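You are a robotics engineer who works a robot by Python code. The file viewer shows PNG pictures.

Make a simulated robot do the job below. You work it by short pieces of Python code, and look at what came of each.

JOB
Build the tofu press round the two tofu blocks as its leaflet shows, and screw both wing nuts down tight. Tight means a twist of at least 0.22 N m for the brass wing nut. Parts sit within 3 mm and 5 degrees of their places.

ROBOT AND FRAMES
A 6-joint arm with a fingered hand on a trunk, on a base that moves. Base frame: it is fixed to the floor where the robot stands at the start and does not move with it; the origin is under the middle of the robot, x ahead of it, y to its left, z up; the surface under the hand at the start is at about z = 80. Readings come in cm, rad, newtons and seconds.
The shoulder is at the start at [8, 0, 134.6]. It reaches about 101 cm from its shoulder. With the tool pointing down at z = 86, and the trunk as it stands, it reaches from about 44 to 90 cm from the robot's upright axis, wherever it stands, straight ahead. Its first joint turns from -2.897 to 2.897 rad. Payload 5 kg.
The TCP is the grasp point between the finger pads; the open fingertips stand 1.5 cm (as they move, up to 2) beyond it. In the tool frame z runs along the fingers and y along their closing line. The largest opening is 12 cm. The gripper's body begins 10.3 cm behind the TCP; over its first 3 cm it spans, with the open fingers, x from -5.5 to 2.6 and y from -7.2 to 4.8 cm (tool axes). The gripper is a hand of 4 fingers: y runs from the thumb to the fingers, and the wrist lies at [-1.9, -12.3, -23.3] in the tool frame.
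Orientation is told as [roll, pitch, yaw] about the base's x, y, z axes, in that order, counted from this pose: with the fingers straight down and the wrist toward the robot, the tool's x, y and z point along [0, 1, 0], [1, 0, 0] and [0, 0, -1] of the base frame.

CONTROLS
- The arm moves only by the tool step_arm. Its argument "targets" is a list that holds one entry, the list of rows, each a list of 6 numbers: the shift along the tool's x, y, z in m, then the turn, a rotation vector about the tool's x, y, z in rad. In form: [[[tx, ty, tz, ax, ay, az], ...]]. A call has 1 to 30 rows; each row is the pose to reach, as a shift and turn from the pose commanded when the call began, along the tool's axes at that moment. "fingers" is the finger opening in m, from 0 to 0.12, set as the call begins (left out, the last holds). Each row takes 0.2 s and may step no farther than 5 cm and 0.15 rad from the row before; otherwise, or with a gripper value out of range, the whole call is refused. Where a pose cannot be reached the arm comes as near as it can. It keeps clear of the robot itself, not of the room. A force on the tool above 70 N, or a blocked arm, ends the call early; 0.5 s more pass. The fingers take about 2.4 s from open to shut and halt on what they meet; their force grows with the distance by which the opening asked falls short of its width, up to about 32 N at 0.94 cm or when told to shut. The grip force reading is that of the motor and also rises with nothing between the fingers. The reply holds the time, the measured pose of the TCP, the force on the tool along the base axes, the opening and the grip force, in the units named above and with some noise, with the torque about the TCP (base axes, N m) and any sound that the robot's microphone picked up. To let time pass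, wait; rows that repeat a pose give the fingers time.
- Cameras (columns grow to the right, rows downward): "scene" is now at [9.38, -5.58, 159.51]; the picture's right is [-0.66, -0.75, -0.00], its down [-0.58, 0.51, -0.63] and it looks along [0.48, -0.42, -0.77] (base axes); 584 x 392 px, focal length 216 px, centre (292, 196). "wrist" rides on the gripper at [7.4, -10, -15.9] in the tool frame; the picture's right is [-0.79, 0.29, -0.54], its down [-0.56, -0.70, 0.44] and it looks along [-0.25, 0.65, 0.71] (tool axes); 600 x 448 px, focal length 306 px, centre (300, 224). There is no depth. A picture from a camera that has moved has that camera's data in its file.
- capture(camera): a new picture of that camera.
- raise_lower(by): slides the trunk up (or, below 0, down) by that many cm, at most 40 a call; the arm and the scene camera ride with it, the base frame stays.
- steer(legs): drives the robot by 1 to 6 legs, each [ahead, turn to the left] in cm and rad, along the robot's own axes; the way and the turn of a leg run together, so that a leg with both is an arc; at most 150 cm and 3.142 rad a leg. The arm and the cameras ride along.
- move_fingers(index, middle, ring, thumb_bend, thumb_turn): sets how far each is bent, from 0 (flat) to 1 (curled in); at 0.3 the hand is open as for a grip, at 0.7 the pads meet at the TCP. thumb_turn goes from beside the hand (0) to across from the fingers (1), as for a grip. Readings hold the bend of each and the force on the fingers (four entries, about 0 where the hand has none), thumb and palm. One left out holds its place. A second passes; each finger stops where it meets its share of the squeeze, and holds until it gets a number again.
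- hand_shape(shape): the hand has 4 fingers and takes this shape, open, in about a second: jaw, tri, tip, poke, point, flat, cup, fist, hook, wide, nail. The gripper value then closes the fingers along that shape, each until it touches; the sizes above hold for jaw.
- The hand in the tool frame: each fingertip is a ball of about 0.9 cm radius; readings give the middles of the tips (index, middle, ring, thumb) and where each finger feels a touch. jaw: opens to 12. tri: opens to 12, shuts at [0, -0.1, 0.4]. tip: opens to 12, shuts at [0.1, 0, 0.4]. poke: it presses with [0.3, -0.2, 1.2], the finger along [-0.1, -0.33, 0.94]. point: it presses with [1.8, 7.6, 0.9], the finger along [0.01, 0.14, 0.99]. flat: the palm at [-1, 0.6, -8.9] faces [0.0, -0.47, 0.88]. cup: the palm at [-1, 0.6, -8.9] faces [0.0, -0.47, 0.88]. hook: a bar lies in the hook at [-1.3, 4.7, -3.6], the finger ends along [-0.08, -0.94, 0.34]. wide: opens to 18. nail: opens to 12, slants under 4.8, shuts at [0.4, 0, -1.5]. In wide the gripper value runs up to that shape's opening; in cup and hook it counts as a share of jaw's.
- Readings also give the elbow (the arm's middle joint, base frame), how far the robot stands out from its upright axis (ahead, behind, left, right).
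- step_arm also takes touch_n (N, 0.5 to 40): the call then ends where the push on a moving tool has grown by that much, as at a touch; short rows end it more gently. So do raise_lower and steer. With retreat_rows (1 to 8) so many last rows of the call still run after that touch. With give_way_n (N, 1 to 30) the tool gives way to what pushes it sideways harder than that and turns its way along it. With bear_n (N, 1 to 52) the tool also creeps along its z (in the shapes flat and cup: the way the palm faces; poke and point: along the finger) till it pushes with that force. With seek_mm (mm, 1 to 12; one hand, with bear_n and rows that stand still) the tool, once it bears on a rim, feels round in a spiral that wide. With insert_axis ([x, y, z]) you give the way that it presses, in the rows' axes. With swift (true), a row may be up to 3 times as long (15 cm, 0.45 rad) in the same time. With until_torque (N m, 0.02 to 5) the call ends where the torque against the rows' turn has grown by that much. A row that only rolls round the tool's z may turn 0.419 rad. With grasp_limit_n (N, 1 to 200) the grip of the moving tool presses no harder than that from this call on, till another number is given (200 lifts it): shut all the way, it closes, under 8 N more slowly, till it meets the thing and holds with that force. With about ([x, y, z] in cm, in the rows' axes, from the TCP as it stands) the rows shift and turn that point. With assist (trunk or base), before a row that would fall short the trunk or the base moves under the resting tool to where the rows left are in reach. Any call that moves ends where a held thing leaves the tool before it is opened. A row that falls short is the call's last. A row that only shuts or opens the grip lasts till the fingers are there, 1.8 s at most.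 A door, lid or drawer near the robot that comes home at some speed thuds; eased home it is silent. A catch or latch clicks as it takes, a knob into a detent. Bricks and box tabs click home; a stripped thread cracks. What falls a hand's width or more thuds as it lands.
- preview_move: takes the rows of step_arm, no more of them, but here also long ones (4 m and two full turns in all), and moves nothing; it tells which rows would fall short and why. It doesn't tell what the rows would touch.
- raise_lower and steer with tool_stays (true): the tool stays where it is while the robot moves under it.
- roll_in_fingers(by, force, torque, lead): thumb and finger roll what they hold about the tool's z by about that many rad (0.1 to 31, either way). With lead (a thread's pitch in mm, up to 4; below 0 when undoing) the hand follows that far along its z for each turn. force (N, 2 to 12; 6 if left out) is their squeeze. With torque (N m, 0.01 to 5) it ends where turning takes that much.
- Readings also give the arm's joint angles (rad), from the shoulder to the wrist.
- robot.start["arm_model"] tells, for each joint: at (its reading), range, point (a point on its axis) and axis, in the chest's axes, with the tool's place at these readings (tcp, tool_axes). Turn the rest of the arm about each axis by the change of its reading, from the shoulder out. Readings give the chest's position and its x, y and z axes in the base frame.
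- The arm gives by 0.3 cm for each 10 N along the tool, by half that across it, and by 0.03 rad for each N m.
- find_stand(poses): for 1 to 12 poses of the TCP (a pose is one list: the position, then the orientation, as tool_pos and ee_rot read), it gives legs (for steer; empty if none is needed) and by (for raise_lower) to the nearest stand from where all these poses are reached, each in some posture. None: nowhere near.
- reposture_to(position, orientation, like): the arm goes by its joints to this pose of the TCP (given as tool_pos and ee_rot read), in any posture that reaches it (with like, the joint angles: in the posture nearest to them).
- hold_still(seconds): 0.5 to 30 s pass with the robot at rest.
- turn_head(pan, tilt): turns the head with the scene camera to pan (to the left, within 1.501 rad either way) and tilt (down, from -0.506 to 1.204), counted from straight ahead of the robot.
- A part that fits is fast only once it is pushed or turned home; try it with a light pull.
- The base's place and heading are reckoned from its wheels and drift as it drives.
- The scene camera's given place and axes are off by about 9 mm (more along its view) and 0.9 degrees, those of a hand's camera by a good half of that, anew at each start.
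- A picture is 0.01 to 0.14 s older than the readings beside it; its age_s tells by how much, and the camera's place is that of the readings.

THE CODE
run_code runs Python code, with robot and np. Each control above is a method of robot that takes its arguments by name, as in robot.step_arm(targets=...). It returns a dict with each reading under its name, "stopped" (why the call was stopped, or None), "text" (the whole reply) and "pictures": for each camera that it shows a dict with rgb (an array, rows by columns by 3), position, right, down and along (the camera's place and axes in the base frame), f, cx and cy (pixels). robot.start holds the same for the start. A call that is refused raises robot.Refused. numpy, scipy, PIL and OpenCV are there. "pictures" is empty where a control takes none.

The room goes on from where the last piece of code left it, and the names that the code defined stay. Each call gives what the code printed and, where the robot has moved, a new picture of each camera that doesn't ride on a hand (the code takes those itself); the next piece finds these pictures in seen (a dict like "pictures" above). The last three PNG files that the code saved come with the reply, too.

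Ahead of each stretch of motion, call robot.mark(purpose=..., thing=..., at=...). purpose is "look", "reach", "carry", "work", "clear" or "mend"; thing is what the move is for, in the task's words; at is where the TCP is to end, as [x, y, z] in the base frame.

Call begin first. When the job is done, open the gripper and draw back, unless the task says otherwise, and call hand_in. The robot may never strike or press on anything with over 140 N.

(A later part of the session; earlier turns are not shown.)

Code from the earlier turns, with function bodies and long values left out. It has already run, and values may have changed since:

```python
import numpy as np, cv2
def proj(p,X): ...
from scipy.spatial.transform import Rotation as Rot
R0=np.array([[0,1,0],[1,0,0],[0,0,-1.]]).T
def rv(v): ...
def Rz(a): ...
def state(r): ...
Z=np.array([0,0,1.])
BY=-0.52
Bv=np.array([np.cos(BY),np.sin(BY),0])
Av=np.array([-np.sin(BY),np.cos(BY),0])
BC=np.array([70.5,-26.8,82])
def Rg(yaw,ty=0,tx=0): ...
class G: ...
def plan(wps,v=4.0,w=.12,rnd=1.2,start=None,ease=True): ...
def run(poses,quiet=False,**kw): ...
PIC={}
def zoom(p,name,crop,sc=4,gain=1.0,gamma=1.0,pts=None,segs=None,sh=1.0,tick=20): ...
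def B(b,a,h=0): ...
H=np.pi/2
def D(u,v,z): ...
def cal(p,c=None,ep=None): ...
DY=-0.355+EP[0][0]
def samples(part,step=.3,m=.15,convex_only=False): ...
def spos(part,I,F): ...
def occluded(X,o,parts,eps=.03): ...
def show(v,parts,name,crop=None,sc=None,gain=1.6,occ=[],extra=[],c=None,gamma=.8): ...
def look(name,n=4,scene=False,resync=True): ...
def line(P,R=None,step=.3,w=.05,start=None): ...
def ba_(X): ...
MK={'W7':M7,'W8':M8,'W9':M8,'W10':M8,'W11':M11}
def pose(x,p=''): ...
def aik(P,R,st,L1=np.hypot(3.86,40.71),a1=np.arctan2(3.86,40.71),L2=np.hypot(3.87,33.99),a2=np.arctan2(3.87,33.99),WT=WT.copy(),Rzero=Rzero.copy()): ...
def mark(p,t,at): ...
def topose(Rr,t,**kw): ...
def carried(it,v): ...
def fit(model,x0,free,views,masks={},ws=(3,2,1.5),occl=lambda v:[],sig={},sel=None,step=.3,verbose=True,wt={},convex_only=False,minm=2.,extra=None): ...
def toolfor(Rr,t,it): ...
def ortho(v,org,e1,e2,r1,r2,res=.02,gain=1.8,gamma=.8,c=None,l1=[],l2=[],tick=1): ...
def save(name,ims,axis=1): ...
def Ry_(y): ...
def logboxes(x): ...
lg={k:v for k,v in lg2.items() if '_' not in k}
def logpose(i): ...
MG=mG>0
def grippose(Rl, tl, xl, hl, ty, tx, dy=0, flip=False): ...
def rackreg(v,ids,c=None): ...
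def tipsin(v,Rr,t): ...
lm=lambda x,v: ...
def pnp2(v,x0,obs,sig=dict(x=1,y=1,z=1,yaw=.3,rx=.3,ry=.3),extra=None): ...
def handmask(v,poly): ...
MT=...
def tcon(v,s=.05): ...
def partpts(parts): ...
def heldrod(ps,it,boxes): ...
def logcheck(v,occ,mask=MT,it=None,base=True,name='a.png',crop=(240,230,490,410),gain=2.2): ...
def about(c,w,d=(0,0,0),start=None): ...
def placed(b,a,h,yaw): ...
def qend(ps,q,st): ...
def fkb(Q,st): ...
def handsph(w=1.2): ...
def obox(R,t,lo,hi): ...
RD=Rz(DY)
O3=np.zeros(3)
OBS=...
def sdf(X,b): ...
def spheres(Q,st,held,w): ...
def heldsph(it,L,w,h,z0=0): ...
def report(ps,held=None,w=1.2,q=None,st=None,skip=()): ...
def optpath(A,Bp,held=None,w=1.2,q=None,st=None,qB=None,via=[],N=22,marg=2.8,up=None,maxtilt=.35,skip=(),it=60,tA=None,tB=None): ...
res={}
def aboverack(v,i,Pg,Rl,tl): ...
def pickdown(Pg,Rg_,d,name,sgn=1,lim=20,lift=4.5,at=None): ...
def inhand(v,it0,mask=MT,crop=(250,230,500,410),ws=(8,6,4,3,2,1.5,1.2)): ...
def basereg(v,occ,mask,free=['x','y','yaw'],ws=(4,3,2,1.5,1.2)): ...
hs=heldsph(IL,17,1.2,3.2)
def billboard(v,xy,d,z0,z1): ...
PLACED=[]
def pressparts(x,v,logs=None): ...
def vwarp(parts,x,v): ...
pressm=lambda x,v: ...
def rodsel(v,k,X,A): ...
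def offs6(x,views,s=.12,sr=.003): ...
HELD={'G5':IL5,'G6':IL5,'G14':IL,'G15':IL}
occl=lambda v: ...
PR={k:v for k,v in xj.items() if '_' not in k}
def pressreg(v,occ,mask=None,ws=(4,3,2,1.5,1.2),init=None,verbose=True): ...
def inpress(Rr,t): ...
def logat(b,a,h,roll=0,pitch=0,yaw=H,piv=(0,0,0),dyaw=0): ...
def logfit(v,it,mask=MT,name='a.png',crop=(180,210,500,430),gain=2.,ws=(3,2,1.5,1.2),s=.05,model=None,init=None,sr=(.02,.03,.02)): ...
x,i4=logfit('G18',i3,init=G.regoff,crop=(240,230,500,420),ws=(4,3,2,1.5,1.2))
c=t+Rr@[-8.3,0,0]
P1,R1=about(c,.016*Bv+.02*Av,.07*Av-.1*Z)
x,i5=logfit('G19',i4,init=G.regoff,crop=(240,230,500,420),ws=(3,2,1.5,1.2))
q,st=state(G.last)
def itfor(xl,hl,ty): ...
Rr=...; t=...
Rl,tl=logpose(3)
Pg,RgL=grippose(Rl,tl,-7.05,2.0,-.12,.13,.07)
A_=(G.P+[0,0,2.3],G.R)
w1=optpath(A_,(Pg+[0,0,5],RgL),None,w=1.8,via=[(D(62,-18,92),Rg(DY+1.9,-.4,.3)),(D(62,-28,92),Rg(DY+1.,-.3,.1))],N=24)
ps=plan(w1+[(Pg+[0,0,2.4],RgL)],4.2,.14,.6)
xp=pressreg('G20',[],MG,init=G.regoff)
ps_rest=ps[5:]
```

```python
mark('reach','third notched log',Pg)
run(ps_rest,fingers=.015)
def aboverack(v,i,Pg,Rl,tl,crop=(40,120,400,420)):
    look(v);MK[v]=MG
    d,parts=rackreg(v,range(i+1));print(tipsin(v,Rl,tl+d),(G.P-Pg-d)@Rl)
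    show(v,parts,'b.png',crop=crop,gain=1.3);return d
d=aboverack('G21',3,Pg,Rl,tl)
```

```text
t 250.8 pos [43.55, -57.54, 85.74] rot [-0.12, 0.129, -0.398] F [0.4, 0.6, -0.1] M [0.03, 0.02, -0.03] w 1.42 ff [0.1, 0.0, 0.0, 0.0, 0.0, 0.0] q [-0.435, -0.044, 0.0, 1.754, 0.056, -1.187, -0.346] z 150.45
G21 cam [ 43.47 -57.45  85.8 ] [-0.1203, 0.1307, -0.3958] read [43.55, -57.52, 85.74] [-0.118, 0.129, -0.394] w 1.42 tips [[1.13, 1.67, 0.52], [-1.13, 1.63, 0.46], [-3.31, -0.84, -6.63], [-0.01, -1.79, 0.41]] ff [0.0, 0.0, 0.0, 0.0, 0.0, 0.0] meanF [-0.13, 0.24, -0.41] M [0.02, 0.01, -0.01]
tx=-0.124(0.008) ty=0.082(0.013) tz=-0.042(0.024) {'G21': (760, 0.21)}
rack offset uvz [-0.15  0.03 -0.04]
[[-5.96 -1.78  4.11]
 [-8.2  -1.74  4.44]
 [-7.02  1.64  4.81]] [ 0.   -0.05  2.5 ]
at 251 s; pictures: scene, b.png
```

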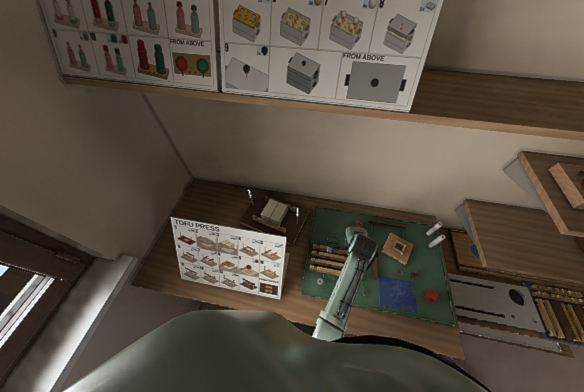

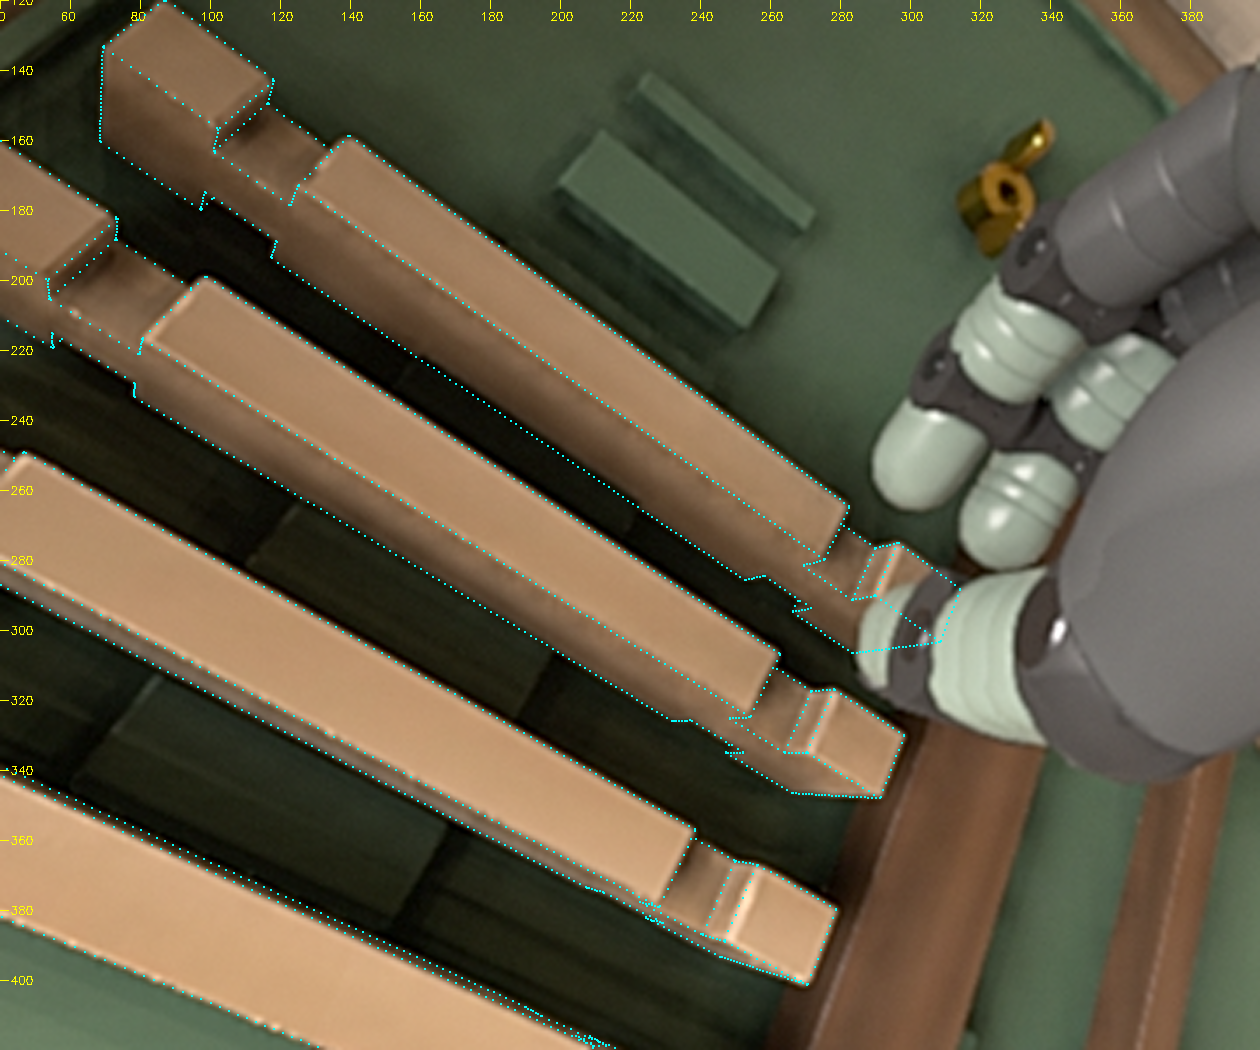

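```python
it0=itfor(-7.05,2.1,-.12)
if pickdown(Pg+[0,0,.1],RgL,d,'third notched log',at=B(7,6.09,4.3)):
    look('G22')
    MT3=handmask(0,[(286,300),(290,287),(303,280),(314,276),(335,277),(343,265),(355,235),(400,120),(600,120),(600,400),(489,284),(483,290),(440,310),(385,335),(362,341),(345,335),(335,329),(310,322),(289,312)])
    IL=inhand('G22',it0,crop=(50,90,370,340))
```

```text
t 253.8 pos [43.58, -57.54, 83.33] rot [-0.118, 0.129, -0.394] F [0.5, 0.0, -0.2] M [0.02, 0.01, 0.01] w 1.42 ff [0.0, 0.0, 0.0, 0.1, 0.2, 0.0] q [-0.436, -0.044, 0.0, 1.686, 0.058, -1.117, -0.351] z 150.44
t 255.3 pos [43.57, -57.53, 83.32] rot [-0.118, 0.129, -0.394] F [0.1, 0.1, 0.2] M [0.01, 0.0, -0.02] w 0.64 ff [9.9, 9.7, 0.0, 0.0, 19.8, 0.0] q [-0.436, -0.044, 0.0, 1.686, 0.058, -1.117, -0.353] z 150.44
  >> mean force: [0.17, -0.05, 0.37]
  >> touch: [[1.14, 0.55, 0.45], [-1.2, 0.72, 0.57], -, [0.02, -0.48, 0.34]]
[[1.15, 1.28, 0.47], [-1.24, 1.3, 0.44], [-3.29, -0.55, -7.4], [0.03, -1.21, 0.32]]
G22 cam [ 43.72 -57.66  87.83] [-0.1196, 0.1297, -0.3948] read [43.6, -57.61, 88.0] [-0.12, 0.129, -0.394] w 0.64 tips [[1.15, 1.28, 0.47], [-1.24, 1.3, 0.44], [-3.37, -0.55, -7.64], [0.03, -1.21, 0.32]] ff [9.9, 9.8, 0.0, 0.0, 19.6, 0.0] meanF [0.06, -0.05, -0.35] M [-0.05, 0.0, -0.05]
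x=46.138(0.023) y=-51.130(0.015) z=85.114(0.038) yaw=1.172(0.005) rx=0.142(0.008) ry=0.022(0.008) {'G22': (419, 0.18)}
touch in log [[-6.01, -0.62, 1.95], [-8.22, -0.62, 2.18], [-7.05, 0.63, 2.23]]
[0.01 0.1  0.  ] [7.23 0.07 1.88]
at 257 s; pictures: scene, a.png
```

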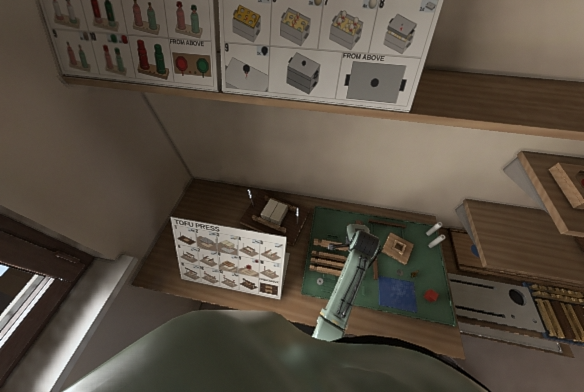

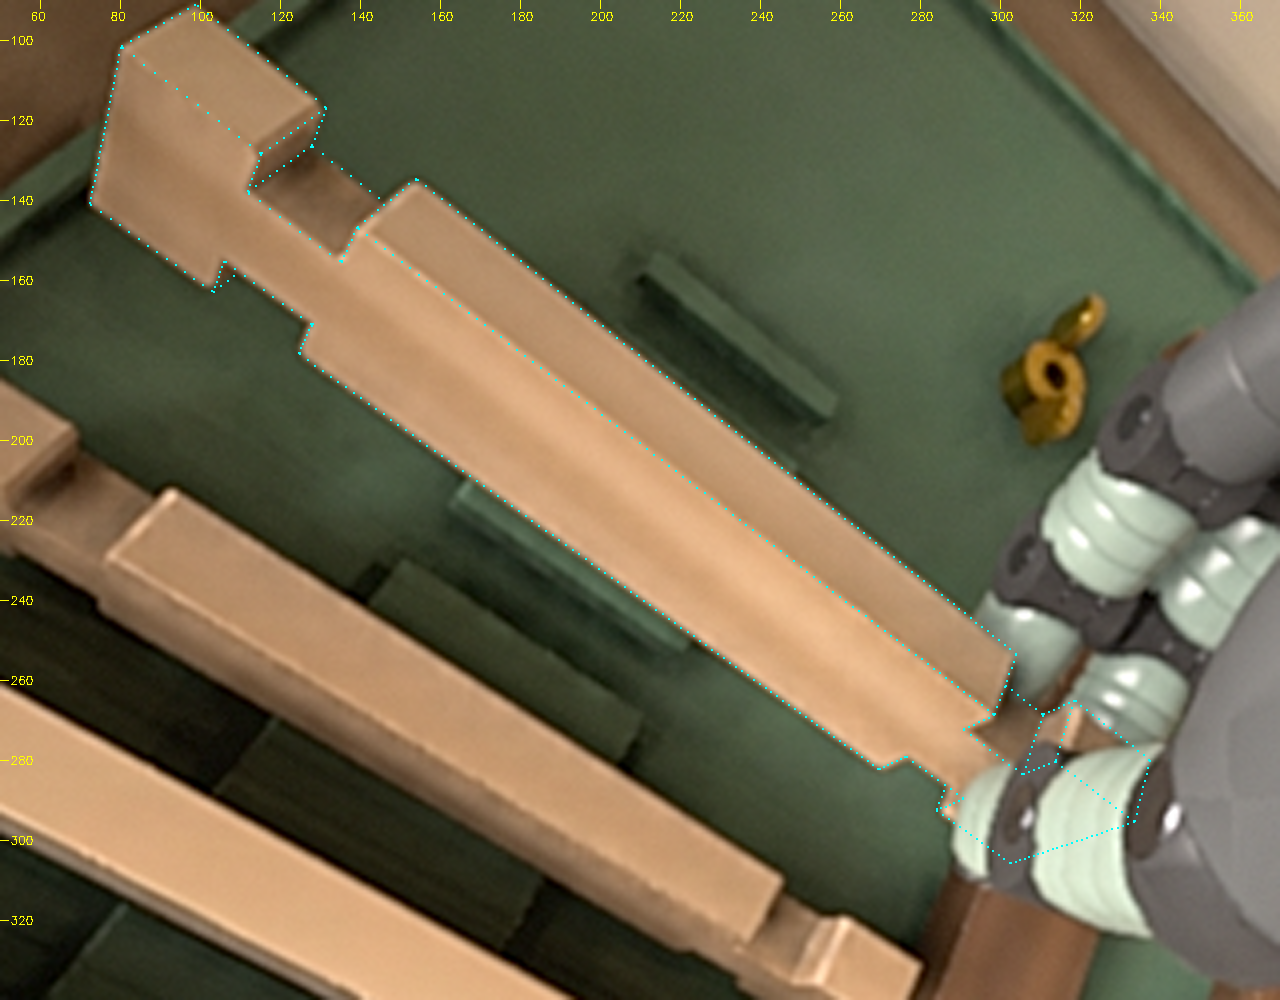

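```python
OBS['rack']=obox(RD,O3,[51,-39.4,80],[58.9,-22.1,84.2])
hs=heldsph(IL,17,1.2,3.2);G.reg=pose(PR)
Ea=toolfor(*logat(0,6.3,8.5,0,0,2*H),IL);Eb=toolfor(*logat(0,6.2,5.4,0,0,2*H),IL)
for nm,via in (('over',[(D(68,-26,101),Rg(DY+.6,.1,0)),(B(6,-4,20),Rg(BY+1.3,0,0))]),('behind',[(B(5,-26,10),Rg(BY+.1,0,0)),(B(7,-10,16),Rg(BY+.3,0,0)),(B(7,0,14),Rg(BY+1.2,0,0))])):
    try: w2=optpath((G.P,G.R),Ea,hs,via=via,up=IL[0][:,2],maxtilt=.45,N=28,it=80)
    except AssertionError as e: print(e);continue
    p2=plan(w2[1:]+[Eb],3.4,.11,.7);ok=report(p2,hs);res[nm]=p2
    for P,R in p2[::3]: print(ba_(P),np.round(Rot.from_matrix(R@R0.T).as_euler('ZYX'),2))
```

```text
opt cost 17.5 pen 0.01
rows 18 mdq 0.14 q4min 0.74 |q6|max 1.61 {'stack': '1.0(row17,held)', 'logB': '2.3(row17,held)', 'rack': '2.9(row0,held)', 'rodR': '2.7(row8,held)', 'rodL': '3.6(row17,hand12)', 'wall': '1.9(row16,hand14)', 'logF': '2.3(row17,held)'} qend [-1.    0.71  0.    0.74  0.6  -1.11 -1.3 ]
[ -2.86 -36.77   5.7 ] [-0.36  0.13 -0.11]
[ -0.38 -29.84  11.26] [-0.06  0.09  0.  ]
[  2.36 -21.9   16.3 ] [0.24 0.04 0.07]
[  4.89 -12.84  18.53] [0.51 0.01 0.07]
[ 6.16 -3.63 15.79] [0.75 0.   0.01]
[ 6.9   5.04 11.37] [ 0.94 -0.01 -0.08]
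opt cost 19.3 pen 0.02
rows 20 mdq 0.13 q4min 0.74 |q6|max 1.24 {'desk': '3.6(row0,held)', 'stack': '1.0(row19,held)', 'logB': '2.3(row19,held)', 'rack': '3.3(row0,hand0)', 'rodR': '2.6(row4,held)', 'rodL': '3.6(row19,hand12)', 'wall': '1.9(row18,hand14)', 'logF': '2.3(row19,held)'} qend [-1.    0.71  0.    0.74  0.6  -1.11 -1.3 ]
[ -2.24 -36.83   5.33] [-0.4   0.12 -0.12]
[  4.79 -30.42   7.75] [-0.44  0.08 -0.12]
[  8.36 -21.5   10.03] [-0.26  0.06 -0.1 ]
[  8.11 -12.97  10.84] [ 0.06  0.06 -0.08]
[ 7.27 -5.91 10.9 ] [ 0.39  0.04 -0.08]
[ 6.74  0.76 10.88] [ 0.71  0.01 -0.08]
[7.05 6.1  9.11] [ 0.96 -0.01 -0.1 ]
at 257 s; pictures: none, as the robot has not moved
```

```python
w2=optpath((G.P,G.R),Ea,hs,via=[(D(68,-26,101),Rg(DY+.6,.1,0)),(B(6,-4,20),Rg(BY+1.3,0,0))],up=IL[0][:,2],maxtilt=.45,N=28,it=80)
Ec=toolfor(*logat(0,6.15,3.6,0,0,2*H),IL)
p2=plan(w2[1:]+[Eb,Ec],3.2,.11,.8);assert report(p2,hs)
run(p2)
look('G23')
GP=np.array([-7.05,0,2.1])
x,i2=logfit('G23',IL,crop=(40,80,400,400),ws=(4,3,2,1.5,1.2),gain=1.7)
```

```text
opt cost 17.5 pen 0.01
rows 19 mdq 0.14 q4min 0.64 |q6|max 1.61 {'plate': '3.3(row18,held)', 'stack': '0.7(row18,held)', 'logB': '0.5(row18,held)', 'rack': '2.8(row0,held)', 'rodR': '2.6(row9,held)', 'rodL': '3.4(row18,hand12)', 'wall': '2.0(row17,hand14)', 'logF': '0.5(row18,held)'} qend [-1.    0.73  0.    0.64  0.62 -1.04 -1.35]
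t 261.5 pos [76.65, -27.43, 88.88] rot [-0.101, -0.012, 0.967] F [-0.1, 0.7, -0.2] M [-0.03, -0.02, -0.02] w 0.65 ff [9.4, 10.4, 0.1, 0.0, 19.7, 0.0] q [-1.004, 0.712, 0.0, 0.674, 0.62, -1.052, -1.344] z 150.44
  >> touch: [[1.09, 0.66, 0.47], [-1.21, 0.58, 0.37], -, [-0.04, -0.62, 0.37]]
G23 cam [ 76.68 -27.38  88.94] [-0.1017, -0.0108, 0.9673] read [76.73, -27.42, 88.85] [-0.101, -0.012, 0.967] w 0.65 tips [[1.15, 1.28, 0.47], [-1.21, 1.25, 0.45], [-3.37, -0.55, -7.64], [0.03, -1.3, 0.27]] ff [9.5, 10.3, 0.0, 0.0, 19.8, 0.0] meanF [0.1, -0.33, -0.83] M [-0.05, -0.03, 0.02]
G23_x=-0.193(0.011) G23_y=0.065(0.013) G23_z=0.047(0.027) G23_i=0.001(0.002) G23_j=0.000(0.002) G23_k=-0.001(0.002) {'G23': (498, 0.2)}
x=71.093(0.017) y=-23.297(0.027) z=86.165(0.030) yaw=2.526(0.004) rx=-0.011(0.009) ry=0.027(0.005) {'G23': (463, 0.2)}
ends +x,-x (b,a,h) [[-8.68, 6.43, 3.14], [8.31, 6.33, 3.61]] roll -0.010
in-hand change [-0.01  0.02 -0.01] [-0.03  0.    0.01]
at 262 s; pictures: scene, a.png
```

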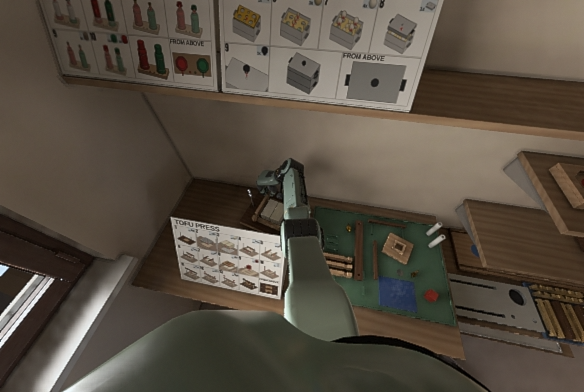

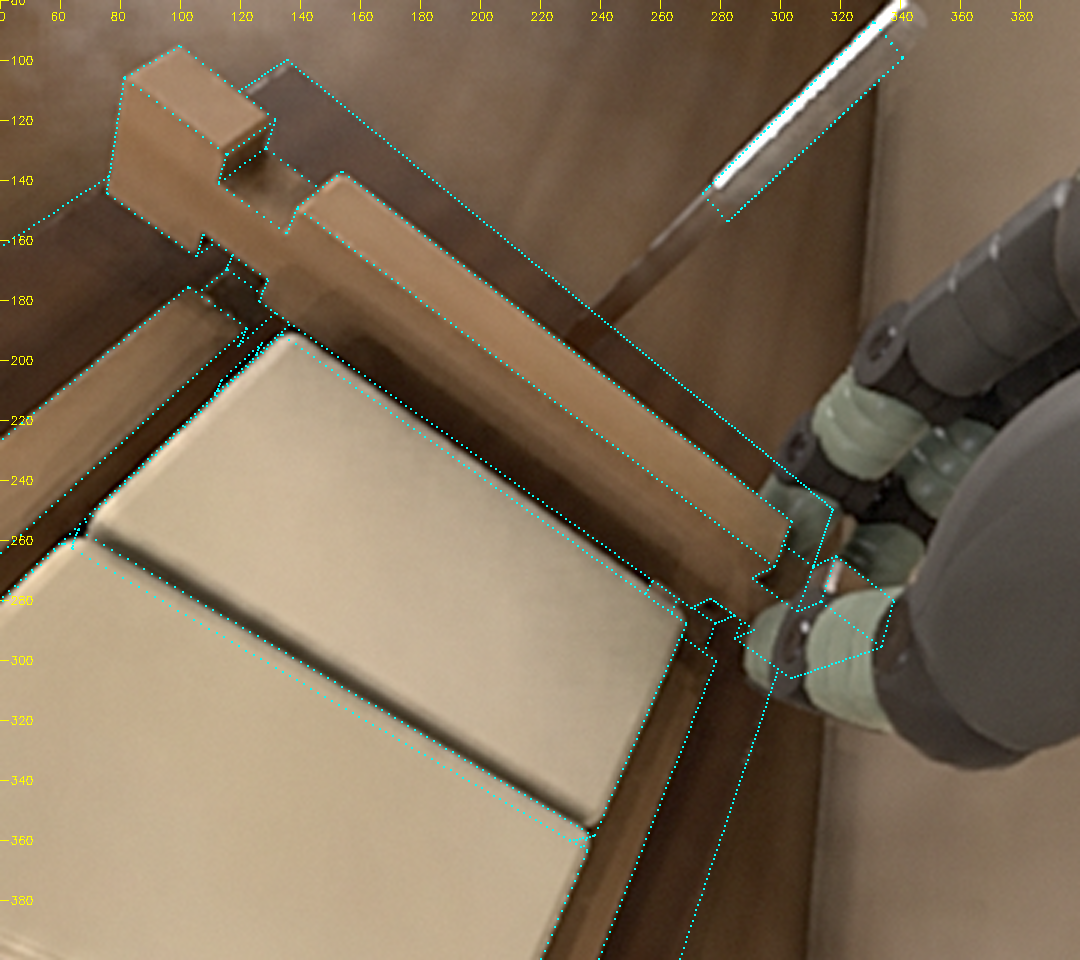

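```python
xp=pressreg('G23',lm(x,0),MT|MG,init=G.regoff);parts=pressm(xp,'G23')+lm(x,0)
a1=zoom(PIC['G23'],None,(70,130,160,220),7,2.6,.7);a2=show('G23',parts,None,crop=(70,130,160,220),sc=7,gain=2.6,gamma=.7)
b1=zoom(PIC['G23'],None,(225,245,315,335),7,3.2,.7);b2=show('G23',parts,None,crop=(225,245,315,335),sc=7,gain=3.2,gamma=.7)
save('a.png',[np.hstack([a1,a2]),np.hstack([b1,b2])],0)
show('G23',parts,'b.png',crop=(0,0,460,448),gain=1.8)
```

```text
G23_x=-0.194(0.011) G23_y=0.065(0.013) G23_z=0.050(0.027) G23_i=0.001(0.002) G23_j=0.000(0.002) G23_k=-0.001(0.002) {'G23': (495, 0.2)}
at 262 s; pictures: a.png, b.png
```

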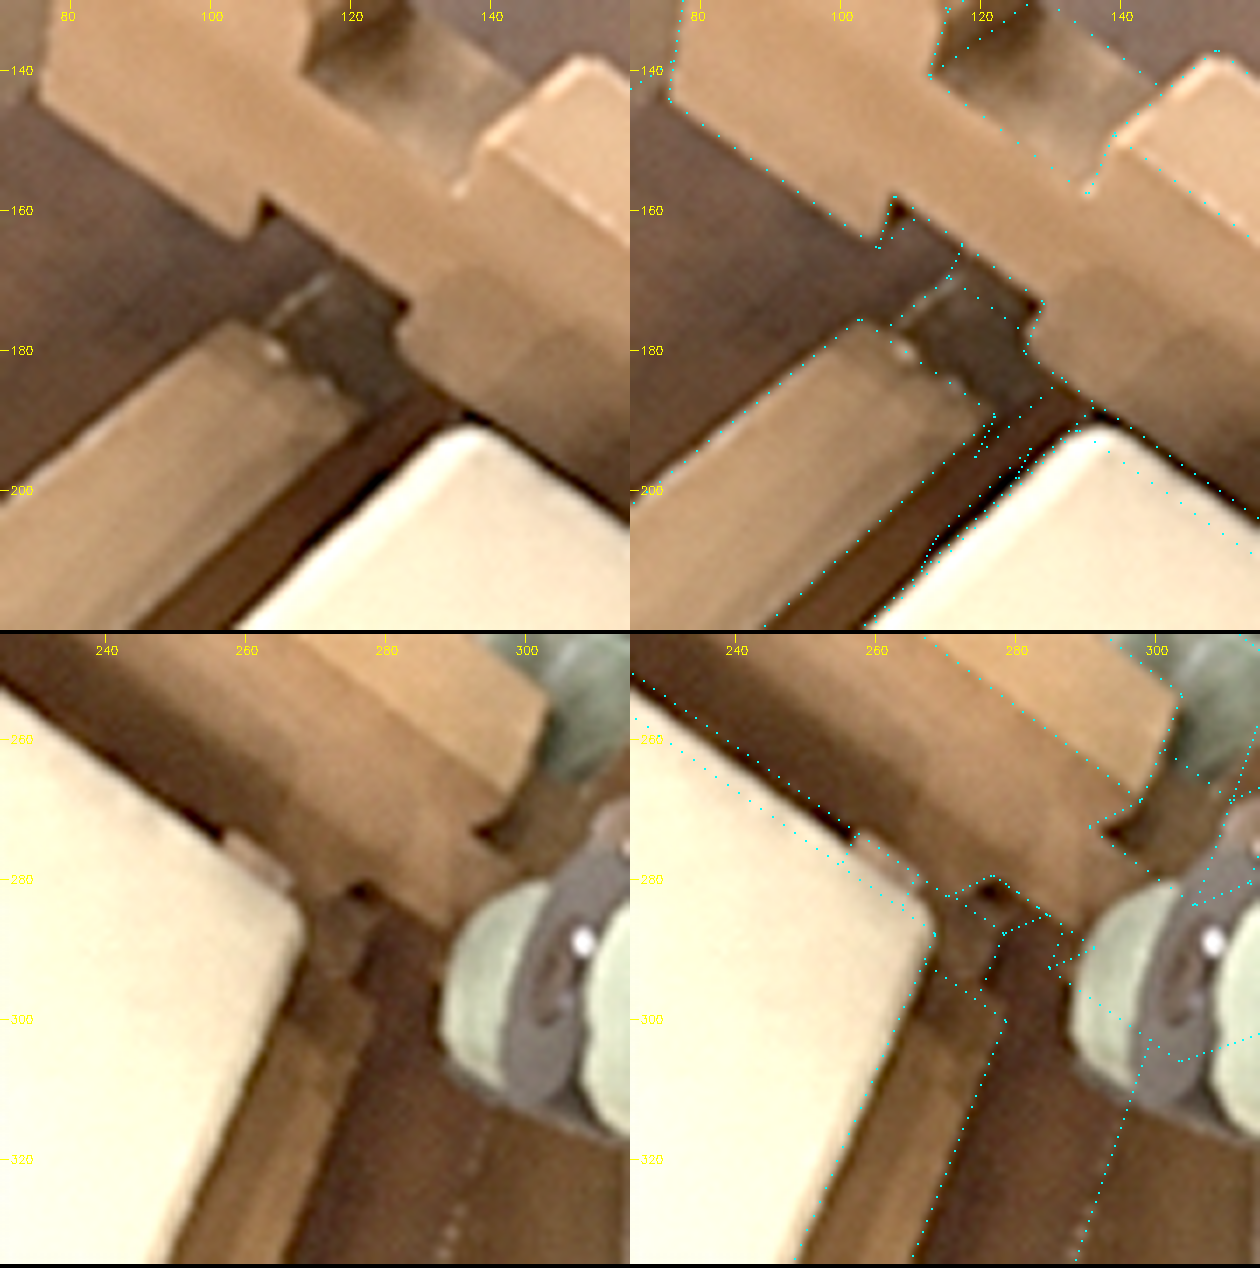

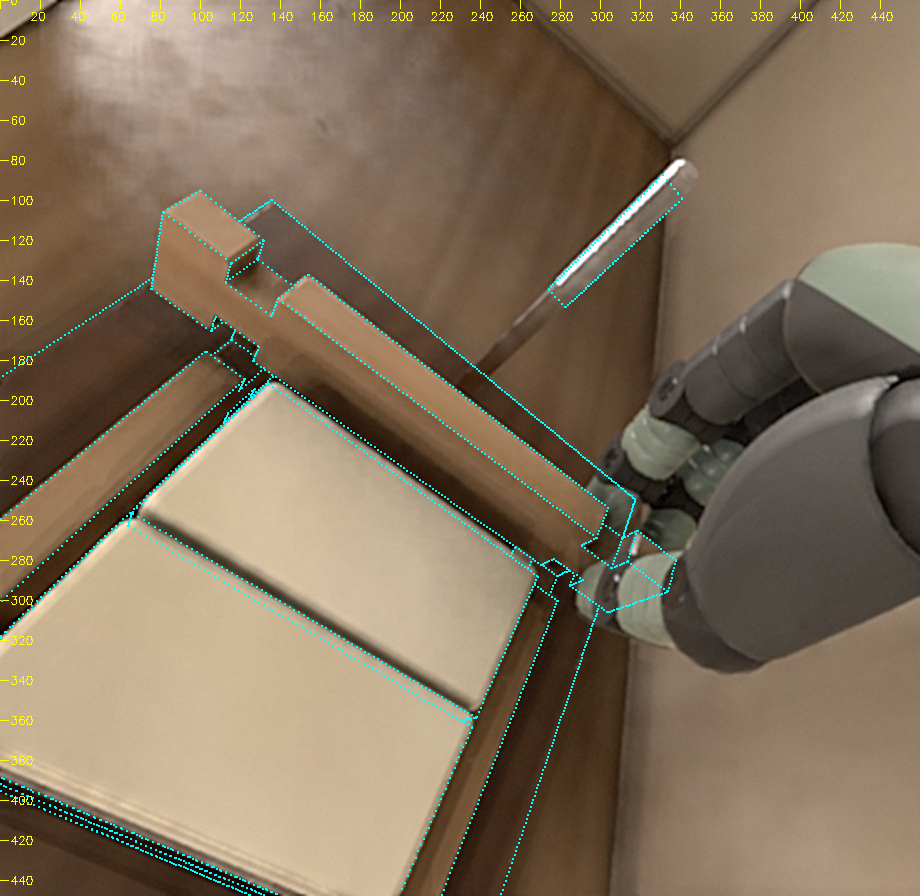

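```python
HELD.update({'G16':None})
def tofufit(v,occ,mask):
    x,ks,s2=offs6(PR,[v],.15,.003)
    for k,c in zip('xyz',[-.13,.08,0]): x['%s_%s'%(v,k)]=c
    x=fit(pressm,x,ks,[v],{v:mask},ws=(3,2,1.5),sig=s2,occl=lambda v:occ,sel=lambda v,k,X,A:rodsel(v,k,X,A)&(k not in(1,2,3)),step=.25)
    fr=['t1a','t1b','t2a','t2b']
    x=fit(pressm,x,fr,[v],{v:mask},ws=(6,4,3,2,1.5),sig={k:.3 for k in fr},occl=lambda v:occ,sel=lambda v,k,X,A:(k in(1,2))&(X[:,2]>2),step=.25)
    return x
xa=tofufit('G23',lm(x,0),MT|MG);xb_=tofufit('G20',[],MG)
show('G23',pressm(xa,'G23'),'a.png',crop=(0,150,330,448),gain=1.5,occ=lm(x,0));show('G20',pressm(xb_,'G20'),'b.png',crop=(180,260,520,448),gain=1.5)
save('c.png',ortho('G23',G.reg[1]+[0,0,4.82],-Av,Bv,(-8,8),(-8,8),.016,gain=1.4,l1=[-4.6,0,4.6],l2=[-4.68,4.68]))
```

```text
G23_x=-0.233(0.020) G23_y=0.020(0.021) G23_z=0.073(0.036) G23_i=0.001(0.002) G23_j=-0.000(0.002) G23_k=-0.001(0.002) {'G23': (389, 0.26)}
t1a=-2.390(0.014) t1b=0.020(0.019) t2a=2.346(0.020) t2b=0.015(0.019) {'G23': (135, 0.17)}
G20_x=-0.106(0.029) G20_y=0.246(0.033) G20_z=-0.098(0.076) G20_i=-0.000(0.003) G20_j=0.001(0.003) G20_k=-0.001(0.002) {'G20': (284, 0.37)}
t1a=-2.316(0.033) t1b=-0.027(0.081) t2a=2.463(0.032) t2b=-0.016(0.048) {'G20': (128, 0.11)}
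at 262 s; pictures: a.png, b.png, c.png
```

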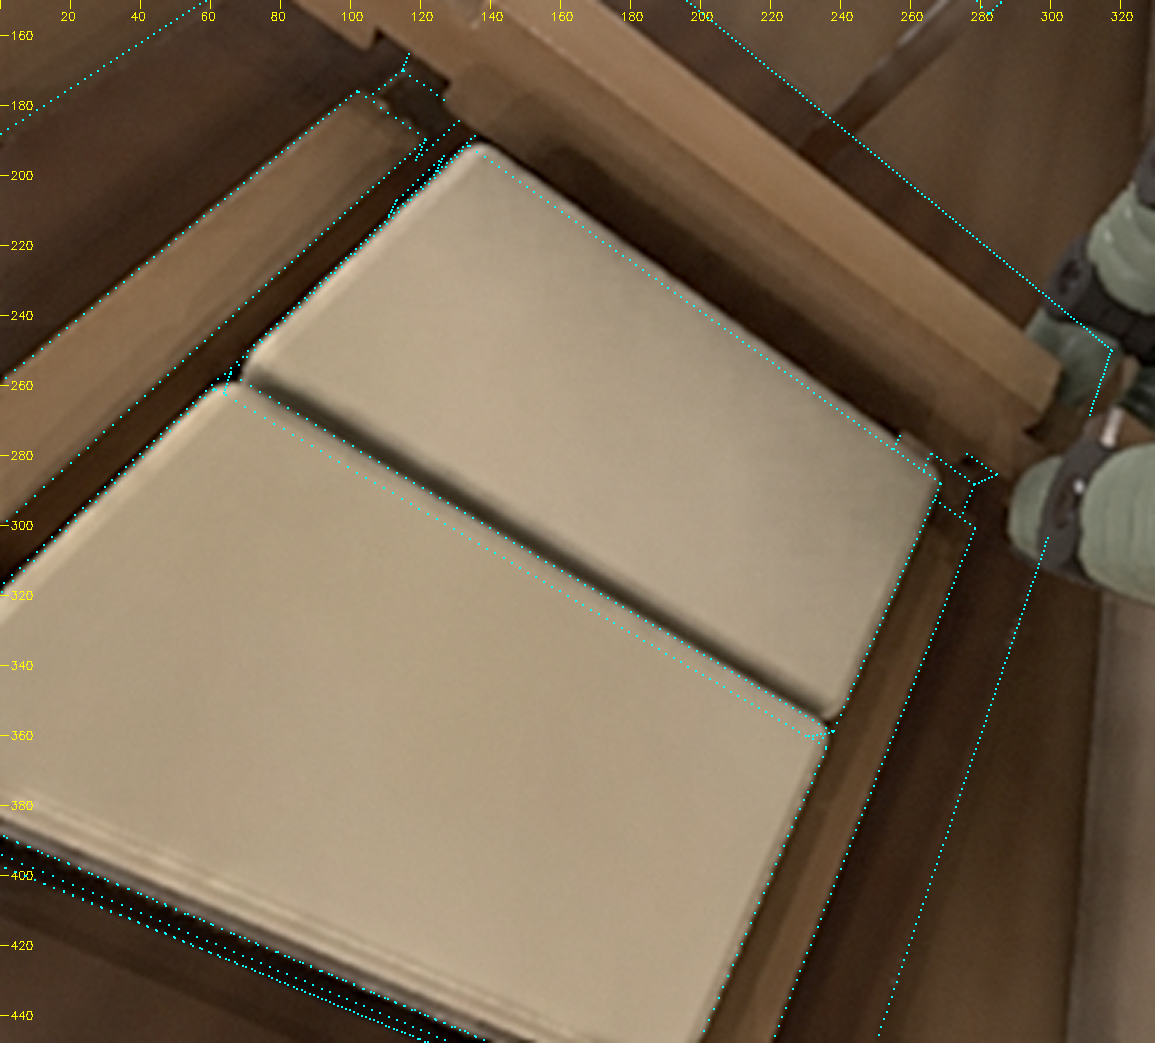

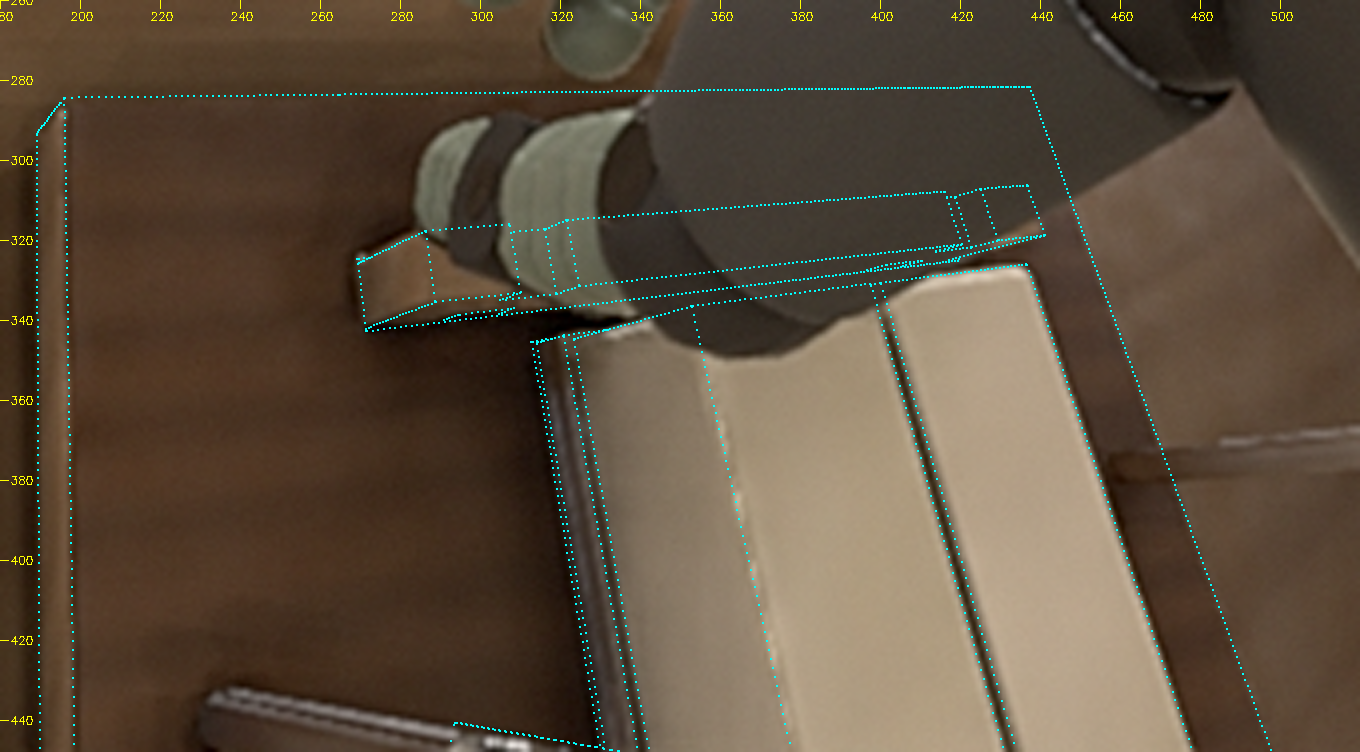

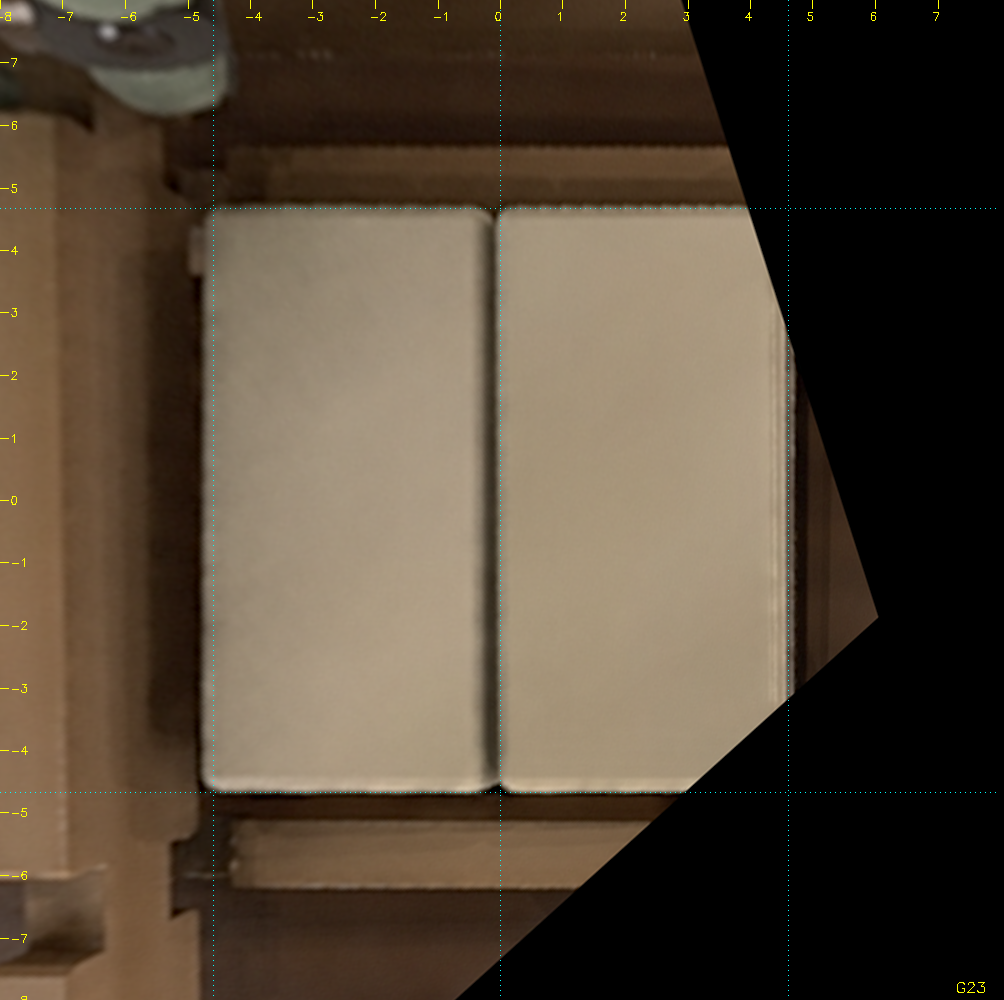

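```python
PR.update(tW=4.6,t1a=-2.38,t2a=2.36,tL=9.38)
NOTOFU=lambda v,k,X,A:rodsel(v,k,X,A)&(k not in(1,2,3))
def pressreg(v,occ,mask=None,ws=(4,3,2,1.5,1.2),init=None,verbose=True,sel=NOTOFU):
    x,ks,s2=offs6(PR,[v],.15,.003)
    if init is not None:
        for k,c in zip('xyz',init): x['%s_%s'%(v,k)]=c
    x=fit(pressm,x,ks,[v],{v:MG|MT if mask is None else mask},ws=ws,sig=s2,occl=lambda v:occ,sel=sel,step=.2,verbose=verbose)
    Rb,tb=vwarp([(*pose(PR),None)],x,v)[0][:2];G.reg=(Rb,tb);G.regoff=np.array([x['%s_%s'%(v,k)] for k in 'xyz']);return x
def partshift(v,xp,ks,occ,mask):
    parts=pressm(xp,v);Rb=G.reg[0]
    def m(y,v_): return [(p[0],p[1]+Rb@[y.get('b%d'%k,0),y.get('a%d'%k,0),0],p[2]) for k,p in enumerate(parts)]
    fr=[c+str(k) for k in ks for c in 'ba']
    return fit(m,{k:0. for k in fr},fr,[v],{v:mask},ws=(2.5,1.5,1.2),sig={k:.1 for k in fr},occl=lambda v:occ,sel=lambda v,k,X,A:k in ks,step=.08,minm=1.2)
xp=pressreg('G23',lm(x,0),MT|MG,init=G.regoff);partshift('G23',xp,[6,7],lm(x,0),MT|MG)
IL=i2
E1=toolfor(*logat(0,6.08,3.15,0,.015,2*H,piv=(-6,0,0)),IL);E2=toolfor(*logat(0,6.08,2.45,0,.015,2*H,piv=(-6,0,0)),IL)
ps=line(*E1,step=.2)+line(*E2,step=.15,start=E1);report(ps,hs)
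mark('work','third notched log',E2[0])
run(ps,touch_n=2.)
look('G24')
x,i3=logfit('G24',IL,crop=(40,80,400,400),ws=(4,3,2,1.5,1.2),gain=1.9,init=G.regoff)
```

```text
G23_x=-0.237(0.018) G23_y=0.017(0.020) G23_z=0.079(0.031) G23_i=0.001(0.002) G23_j=-0.001(0.002) G23_k=-0.001(0.002) {'G23': (472, 0.23)}
b6=-0.019(0.014) a6=0.023(0.050) b7=0.001(0.008) a7=0.040(0.048) {'G23': (409, 0.15)}
rows 8 mdq 0.02 q4min 0.57 |q6|max 1.06 {'desk': '3.6(row7,held)', 'plate': '2.2(row7,held)', 'stack': '0.4(row2,held)', 'logB': '-0.5(row7,held)', 'rodL': '3.0(row0,hand12)', 'wall': '2.2(row2,hand14)', 'logF': '-0.4(row7,held)'} qend [-1.    0.75  0.    0.57  0.63 -1.02 -1.38]
t 264.1 pos [76.68, -27.99, 87.85] rot [-0.088, -0.008, 0.976] F [0.2, -0.6, -1.3] M [-0.04, -0.01, -0.03] w 0.59 ff [9.6, 9.5, 0.0, 0.1, 19.1, 0.0] q [-0.997, 0.764, 0.0, 0.543, 0.646, -1.012, -1.401] z 150.44
  >> touch: [[0.95, 0.59, 0.52], [-1.3, 0.55, 0.41], -, [0.05, -0.62, 0.3]]
G24 cam [ 76.91 -28.01  87.92] [-0.0891, -0.0035, 0.9751] read [76.7, -27.99, 87.87] [-0.088, -0.008, 0.976] w 0.59 tips [[1.05, 1.28, 0.46], [-1.13, 1.25, 0.58], [-3.37, -0.55, -7.64], [0.03, -1.3, 0.27]] ff [9.6, 9.5, 0.0, 0.0, 19.2, 0.1] meanF [0.34, 0.24, -0.22] M [-0.03, 0.0, 0.03]
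G24_x=-0.089(0.018) G24_y=-0.124(0.021) G24_z=0.161(0.033) G24_i=-0.002(0.002) G24_j=-0.001(0.002) G24_k=0.001(0.002) {'G24': (352, 0.24)}
x=71.208(0.019) y=-24.019(0.030) z=85.261(0.030) yaw=2.541(0.004) rx=0.004(0.010) ry=0.010(0.005) {'G24': (411, 0.19)}
ends +x,-x (b,a,h) [[-8.38, 5.9, 2.3], [8.62, 6.03, 2.45]] roll 0.003
in-hand change [ 0.01 -0.01  0.01] [-0.   -0.01  0.01]
at 265 s; pictures: scene, a.png
```

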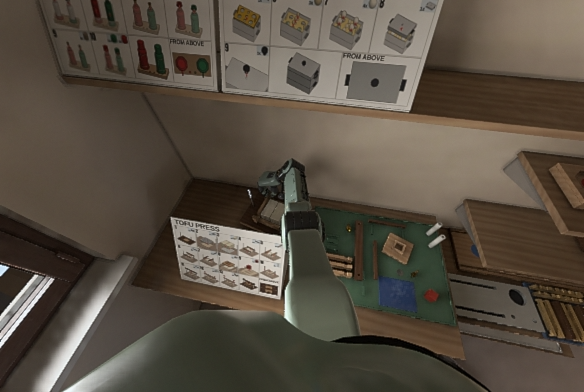

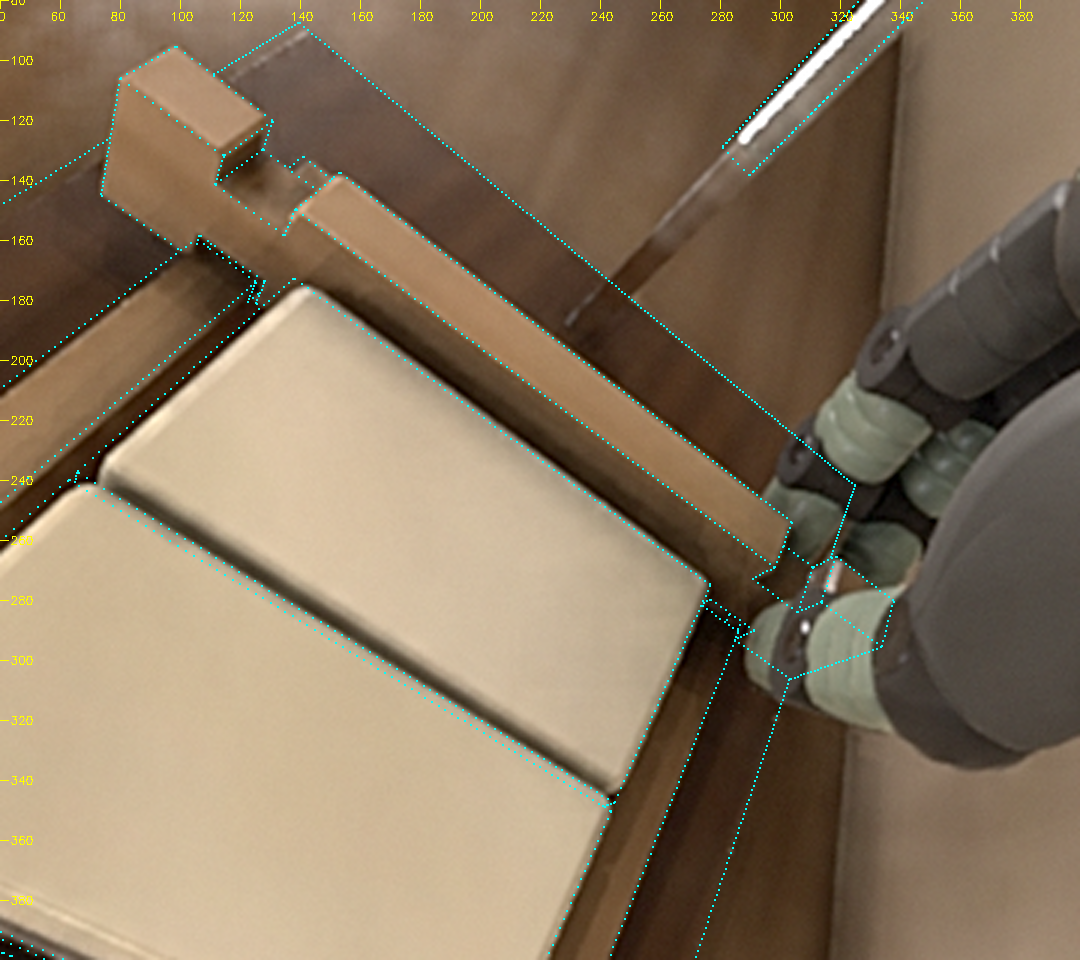

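```python
def edgescore(v,parts,occ,mask,sel,T):
    cam=cal(PIC[v]);Xs=[];Ns=[]
    for k,pt in enumerate(parts):
        I,F,A=samples(pt,.2);X=spos(pt,I,F);uv=proj(cam,X);Tn=pt[0].T[A];d=proj(cam,X+.05*Tn)-uv;n=np.c_[-d[:,1],d[:,0]]/np.maximum(np.linalg.norm(d,axis=1),1e-9)[:,None]
        ok=(uv[:,0]>8)&(uv[:,0]<591)&(uv[:,1]>8)&(uv[:,1]<439)&((X-cam['position'])@cam['along']>3)&~occluded(X,cam['position'],list(parts)+list(occ))
        ii=np.clip(uv.astype(int),0,[599,447]);ok&=~mask[ii[:,1],ii[:,0]];ok&=sel(v,k,(X-pt[1])@pt[0],A);Xs.append(X[ok]);Ns.append(n[ok])
    X=np.vstack(Xs);n=np.vstack(Ns);f=np.log(cv2.GaussianBlur(PIC[v]['rgbf'],(0,0),.6)+12)
    gx=cv2.Sobel(f,cv2.CV_32F,1,0)/8;gy=cv2.Sobel(f,cv2.CV_32F,0,1)/8
    uv=(proj(cam,X[None]+T[:,None])-.5).astype(np.float32)
    g=cv2.remap(gx,uv[...,0],uv[...,1],cv2.INTER_LINEAR)*n[None,:,0:1]+cv2.remap(gy,uv[...,0],uv[...,1],cv2.INTER_LINEAR)*n[None,:,1:2]
    return np.sqrt(np.minimum(np.linalg.norm(g,axis=2),.35)).mean(1)
def pressreg(v,occ,mask=None,ws=(1.5,1.2),init=None,verbose=True,sel=NOTOFU):
    mask=MG|MT if mask is None else mask
    x,ks,s2=offs6(PR,[v],.15,.003);g=np.arange(-.42,.43,.05);T=np.array([[a,b,c] for a in g for b in g for c in np.arange(-.24,.25,.06)])
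    sc=edgescore(v,pressm(x,v),occ,mask,lambda v,k,X,A:rodsel(v,k,X,A)&((k not in(1,2,3))|(A==1)&(X[:,2]>2)&(k<3)),T);sc=sc/sc.max()-.01*(T**2).sum(1)/.04*.5
    for k,c in zip('xyz',T[sc.argmax()]): x['%s_%s'%(v,k)]=c
    x=fit(pressm,x,ks,[v],{v:mask},ws=ws,sig=s2,occl=lambda v:occ,sel=sel,step=.2,verbose=verbose)
    Rb,tb=vwarp([(*pose(PR),None)],x,v)[0][:2];G.reg=(Rb,tb);G.regoff=np.array([x['%s_%s'%(v,k)] for k in 'xyz']);return x
xp=pressreg('G23',lm(carried(IL,'G23'),0))
x,i3=logfit('G24',IL,crop=(40,80,400,400),ws=(4,3,2,1.5,1.2),gain=1.9)
```

```text
G23_x=-0.239(0.018) G23_y=0.015(0.020) G23_z=0.079(0.031) G23_i=0.001(0.002) G23_j=-0.001(0.002) G23_k=-0.001(0.002) {'G23': (475, 0.23)}
G24_x=0.056(0.030) G24_y=-0.100(0.038) G24_z=0.017(0.033) G24_i=-0.001(0.002) G24_j=0.002(0.002) G24_k=-0.002(0.002) {'G24': (375, 0.16)}
x=71.208(0.019) y=-24.018(0.030) z=85.261(0.030) yaw=2.541(0.004) rx=0.004(0.010) ry=0.010(0.005) {'G24': (412, 0.19)}
ends +x,-x (b,a,h) [[-8.48, 5.75, 2.4], [8.52, 5.94, 2.59]] roll 0.002
in-hand change [ 0.01 -0.01  0.01] [-0.   -0.01  0.01]
at 265 s; pictures: a.png
```

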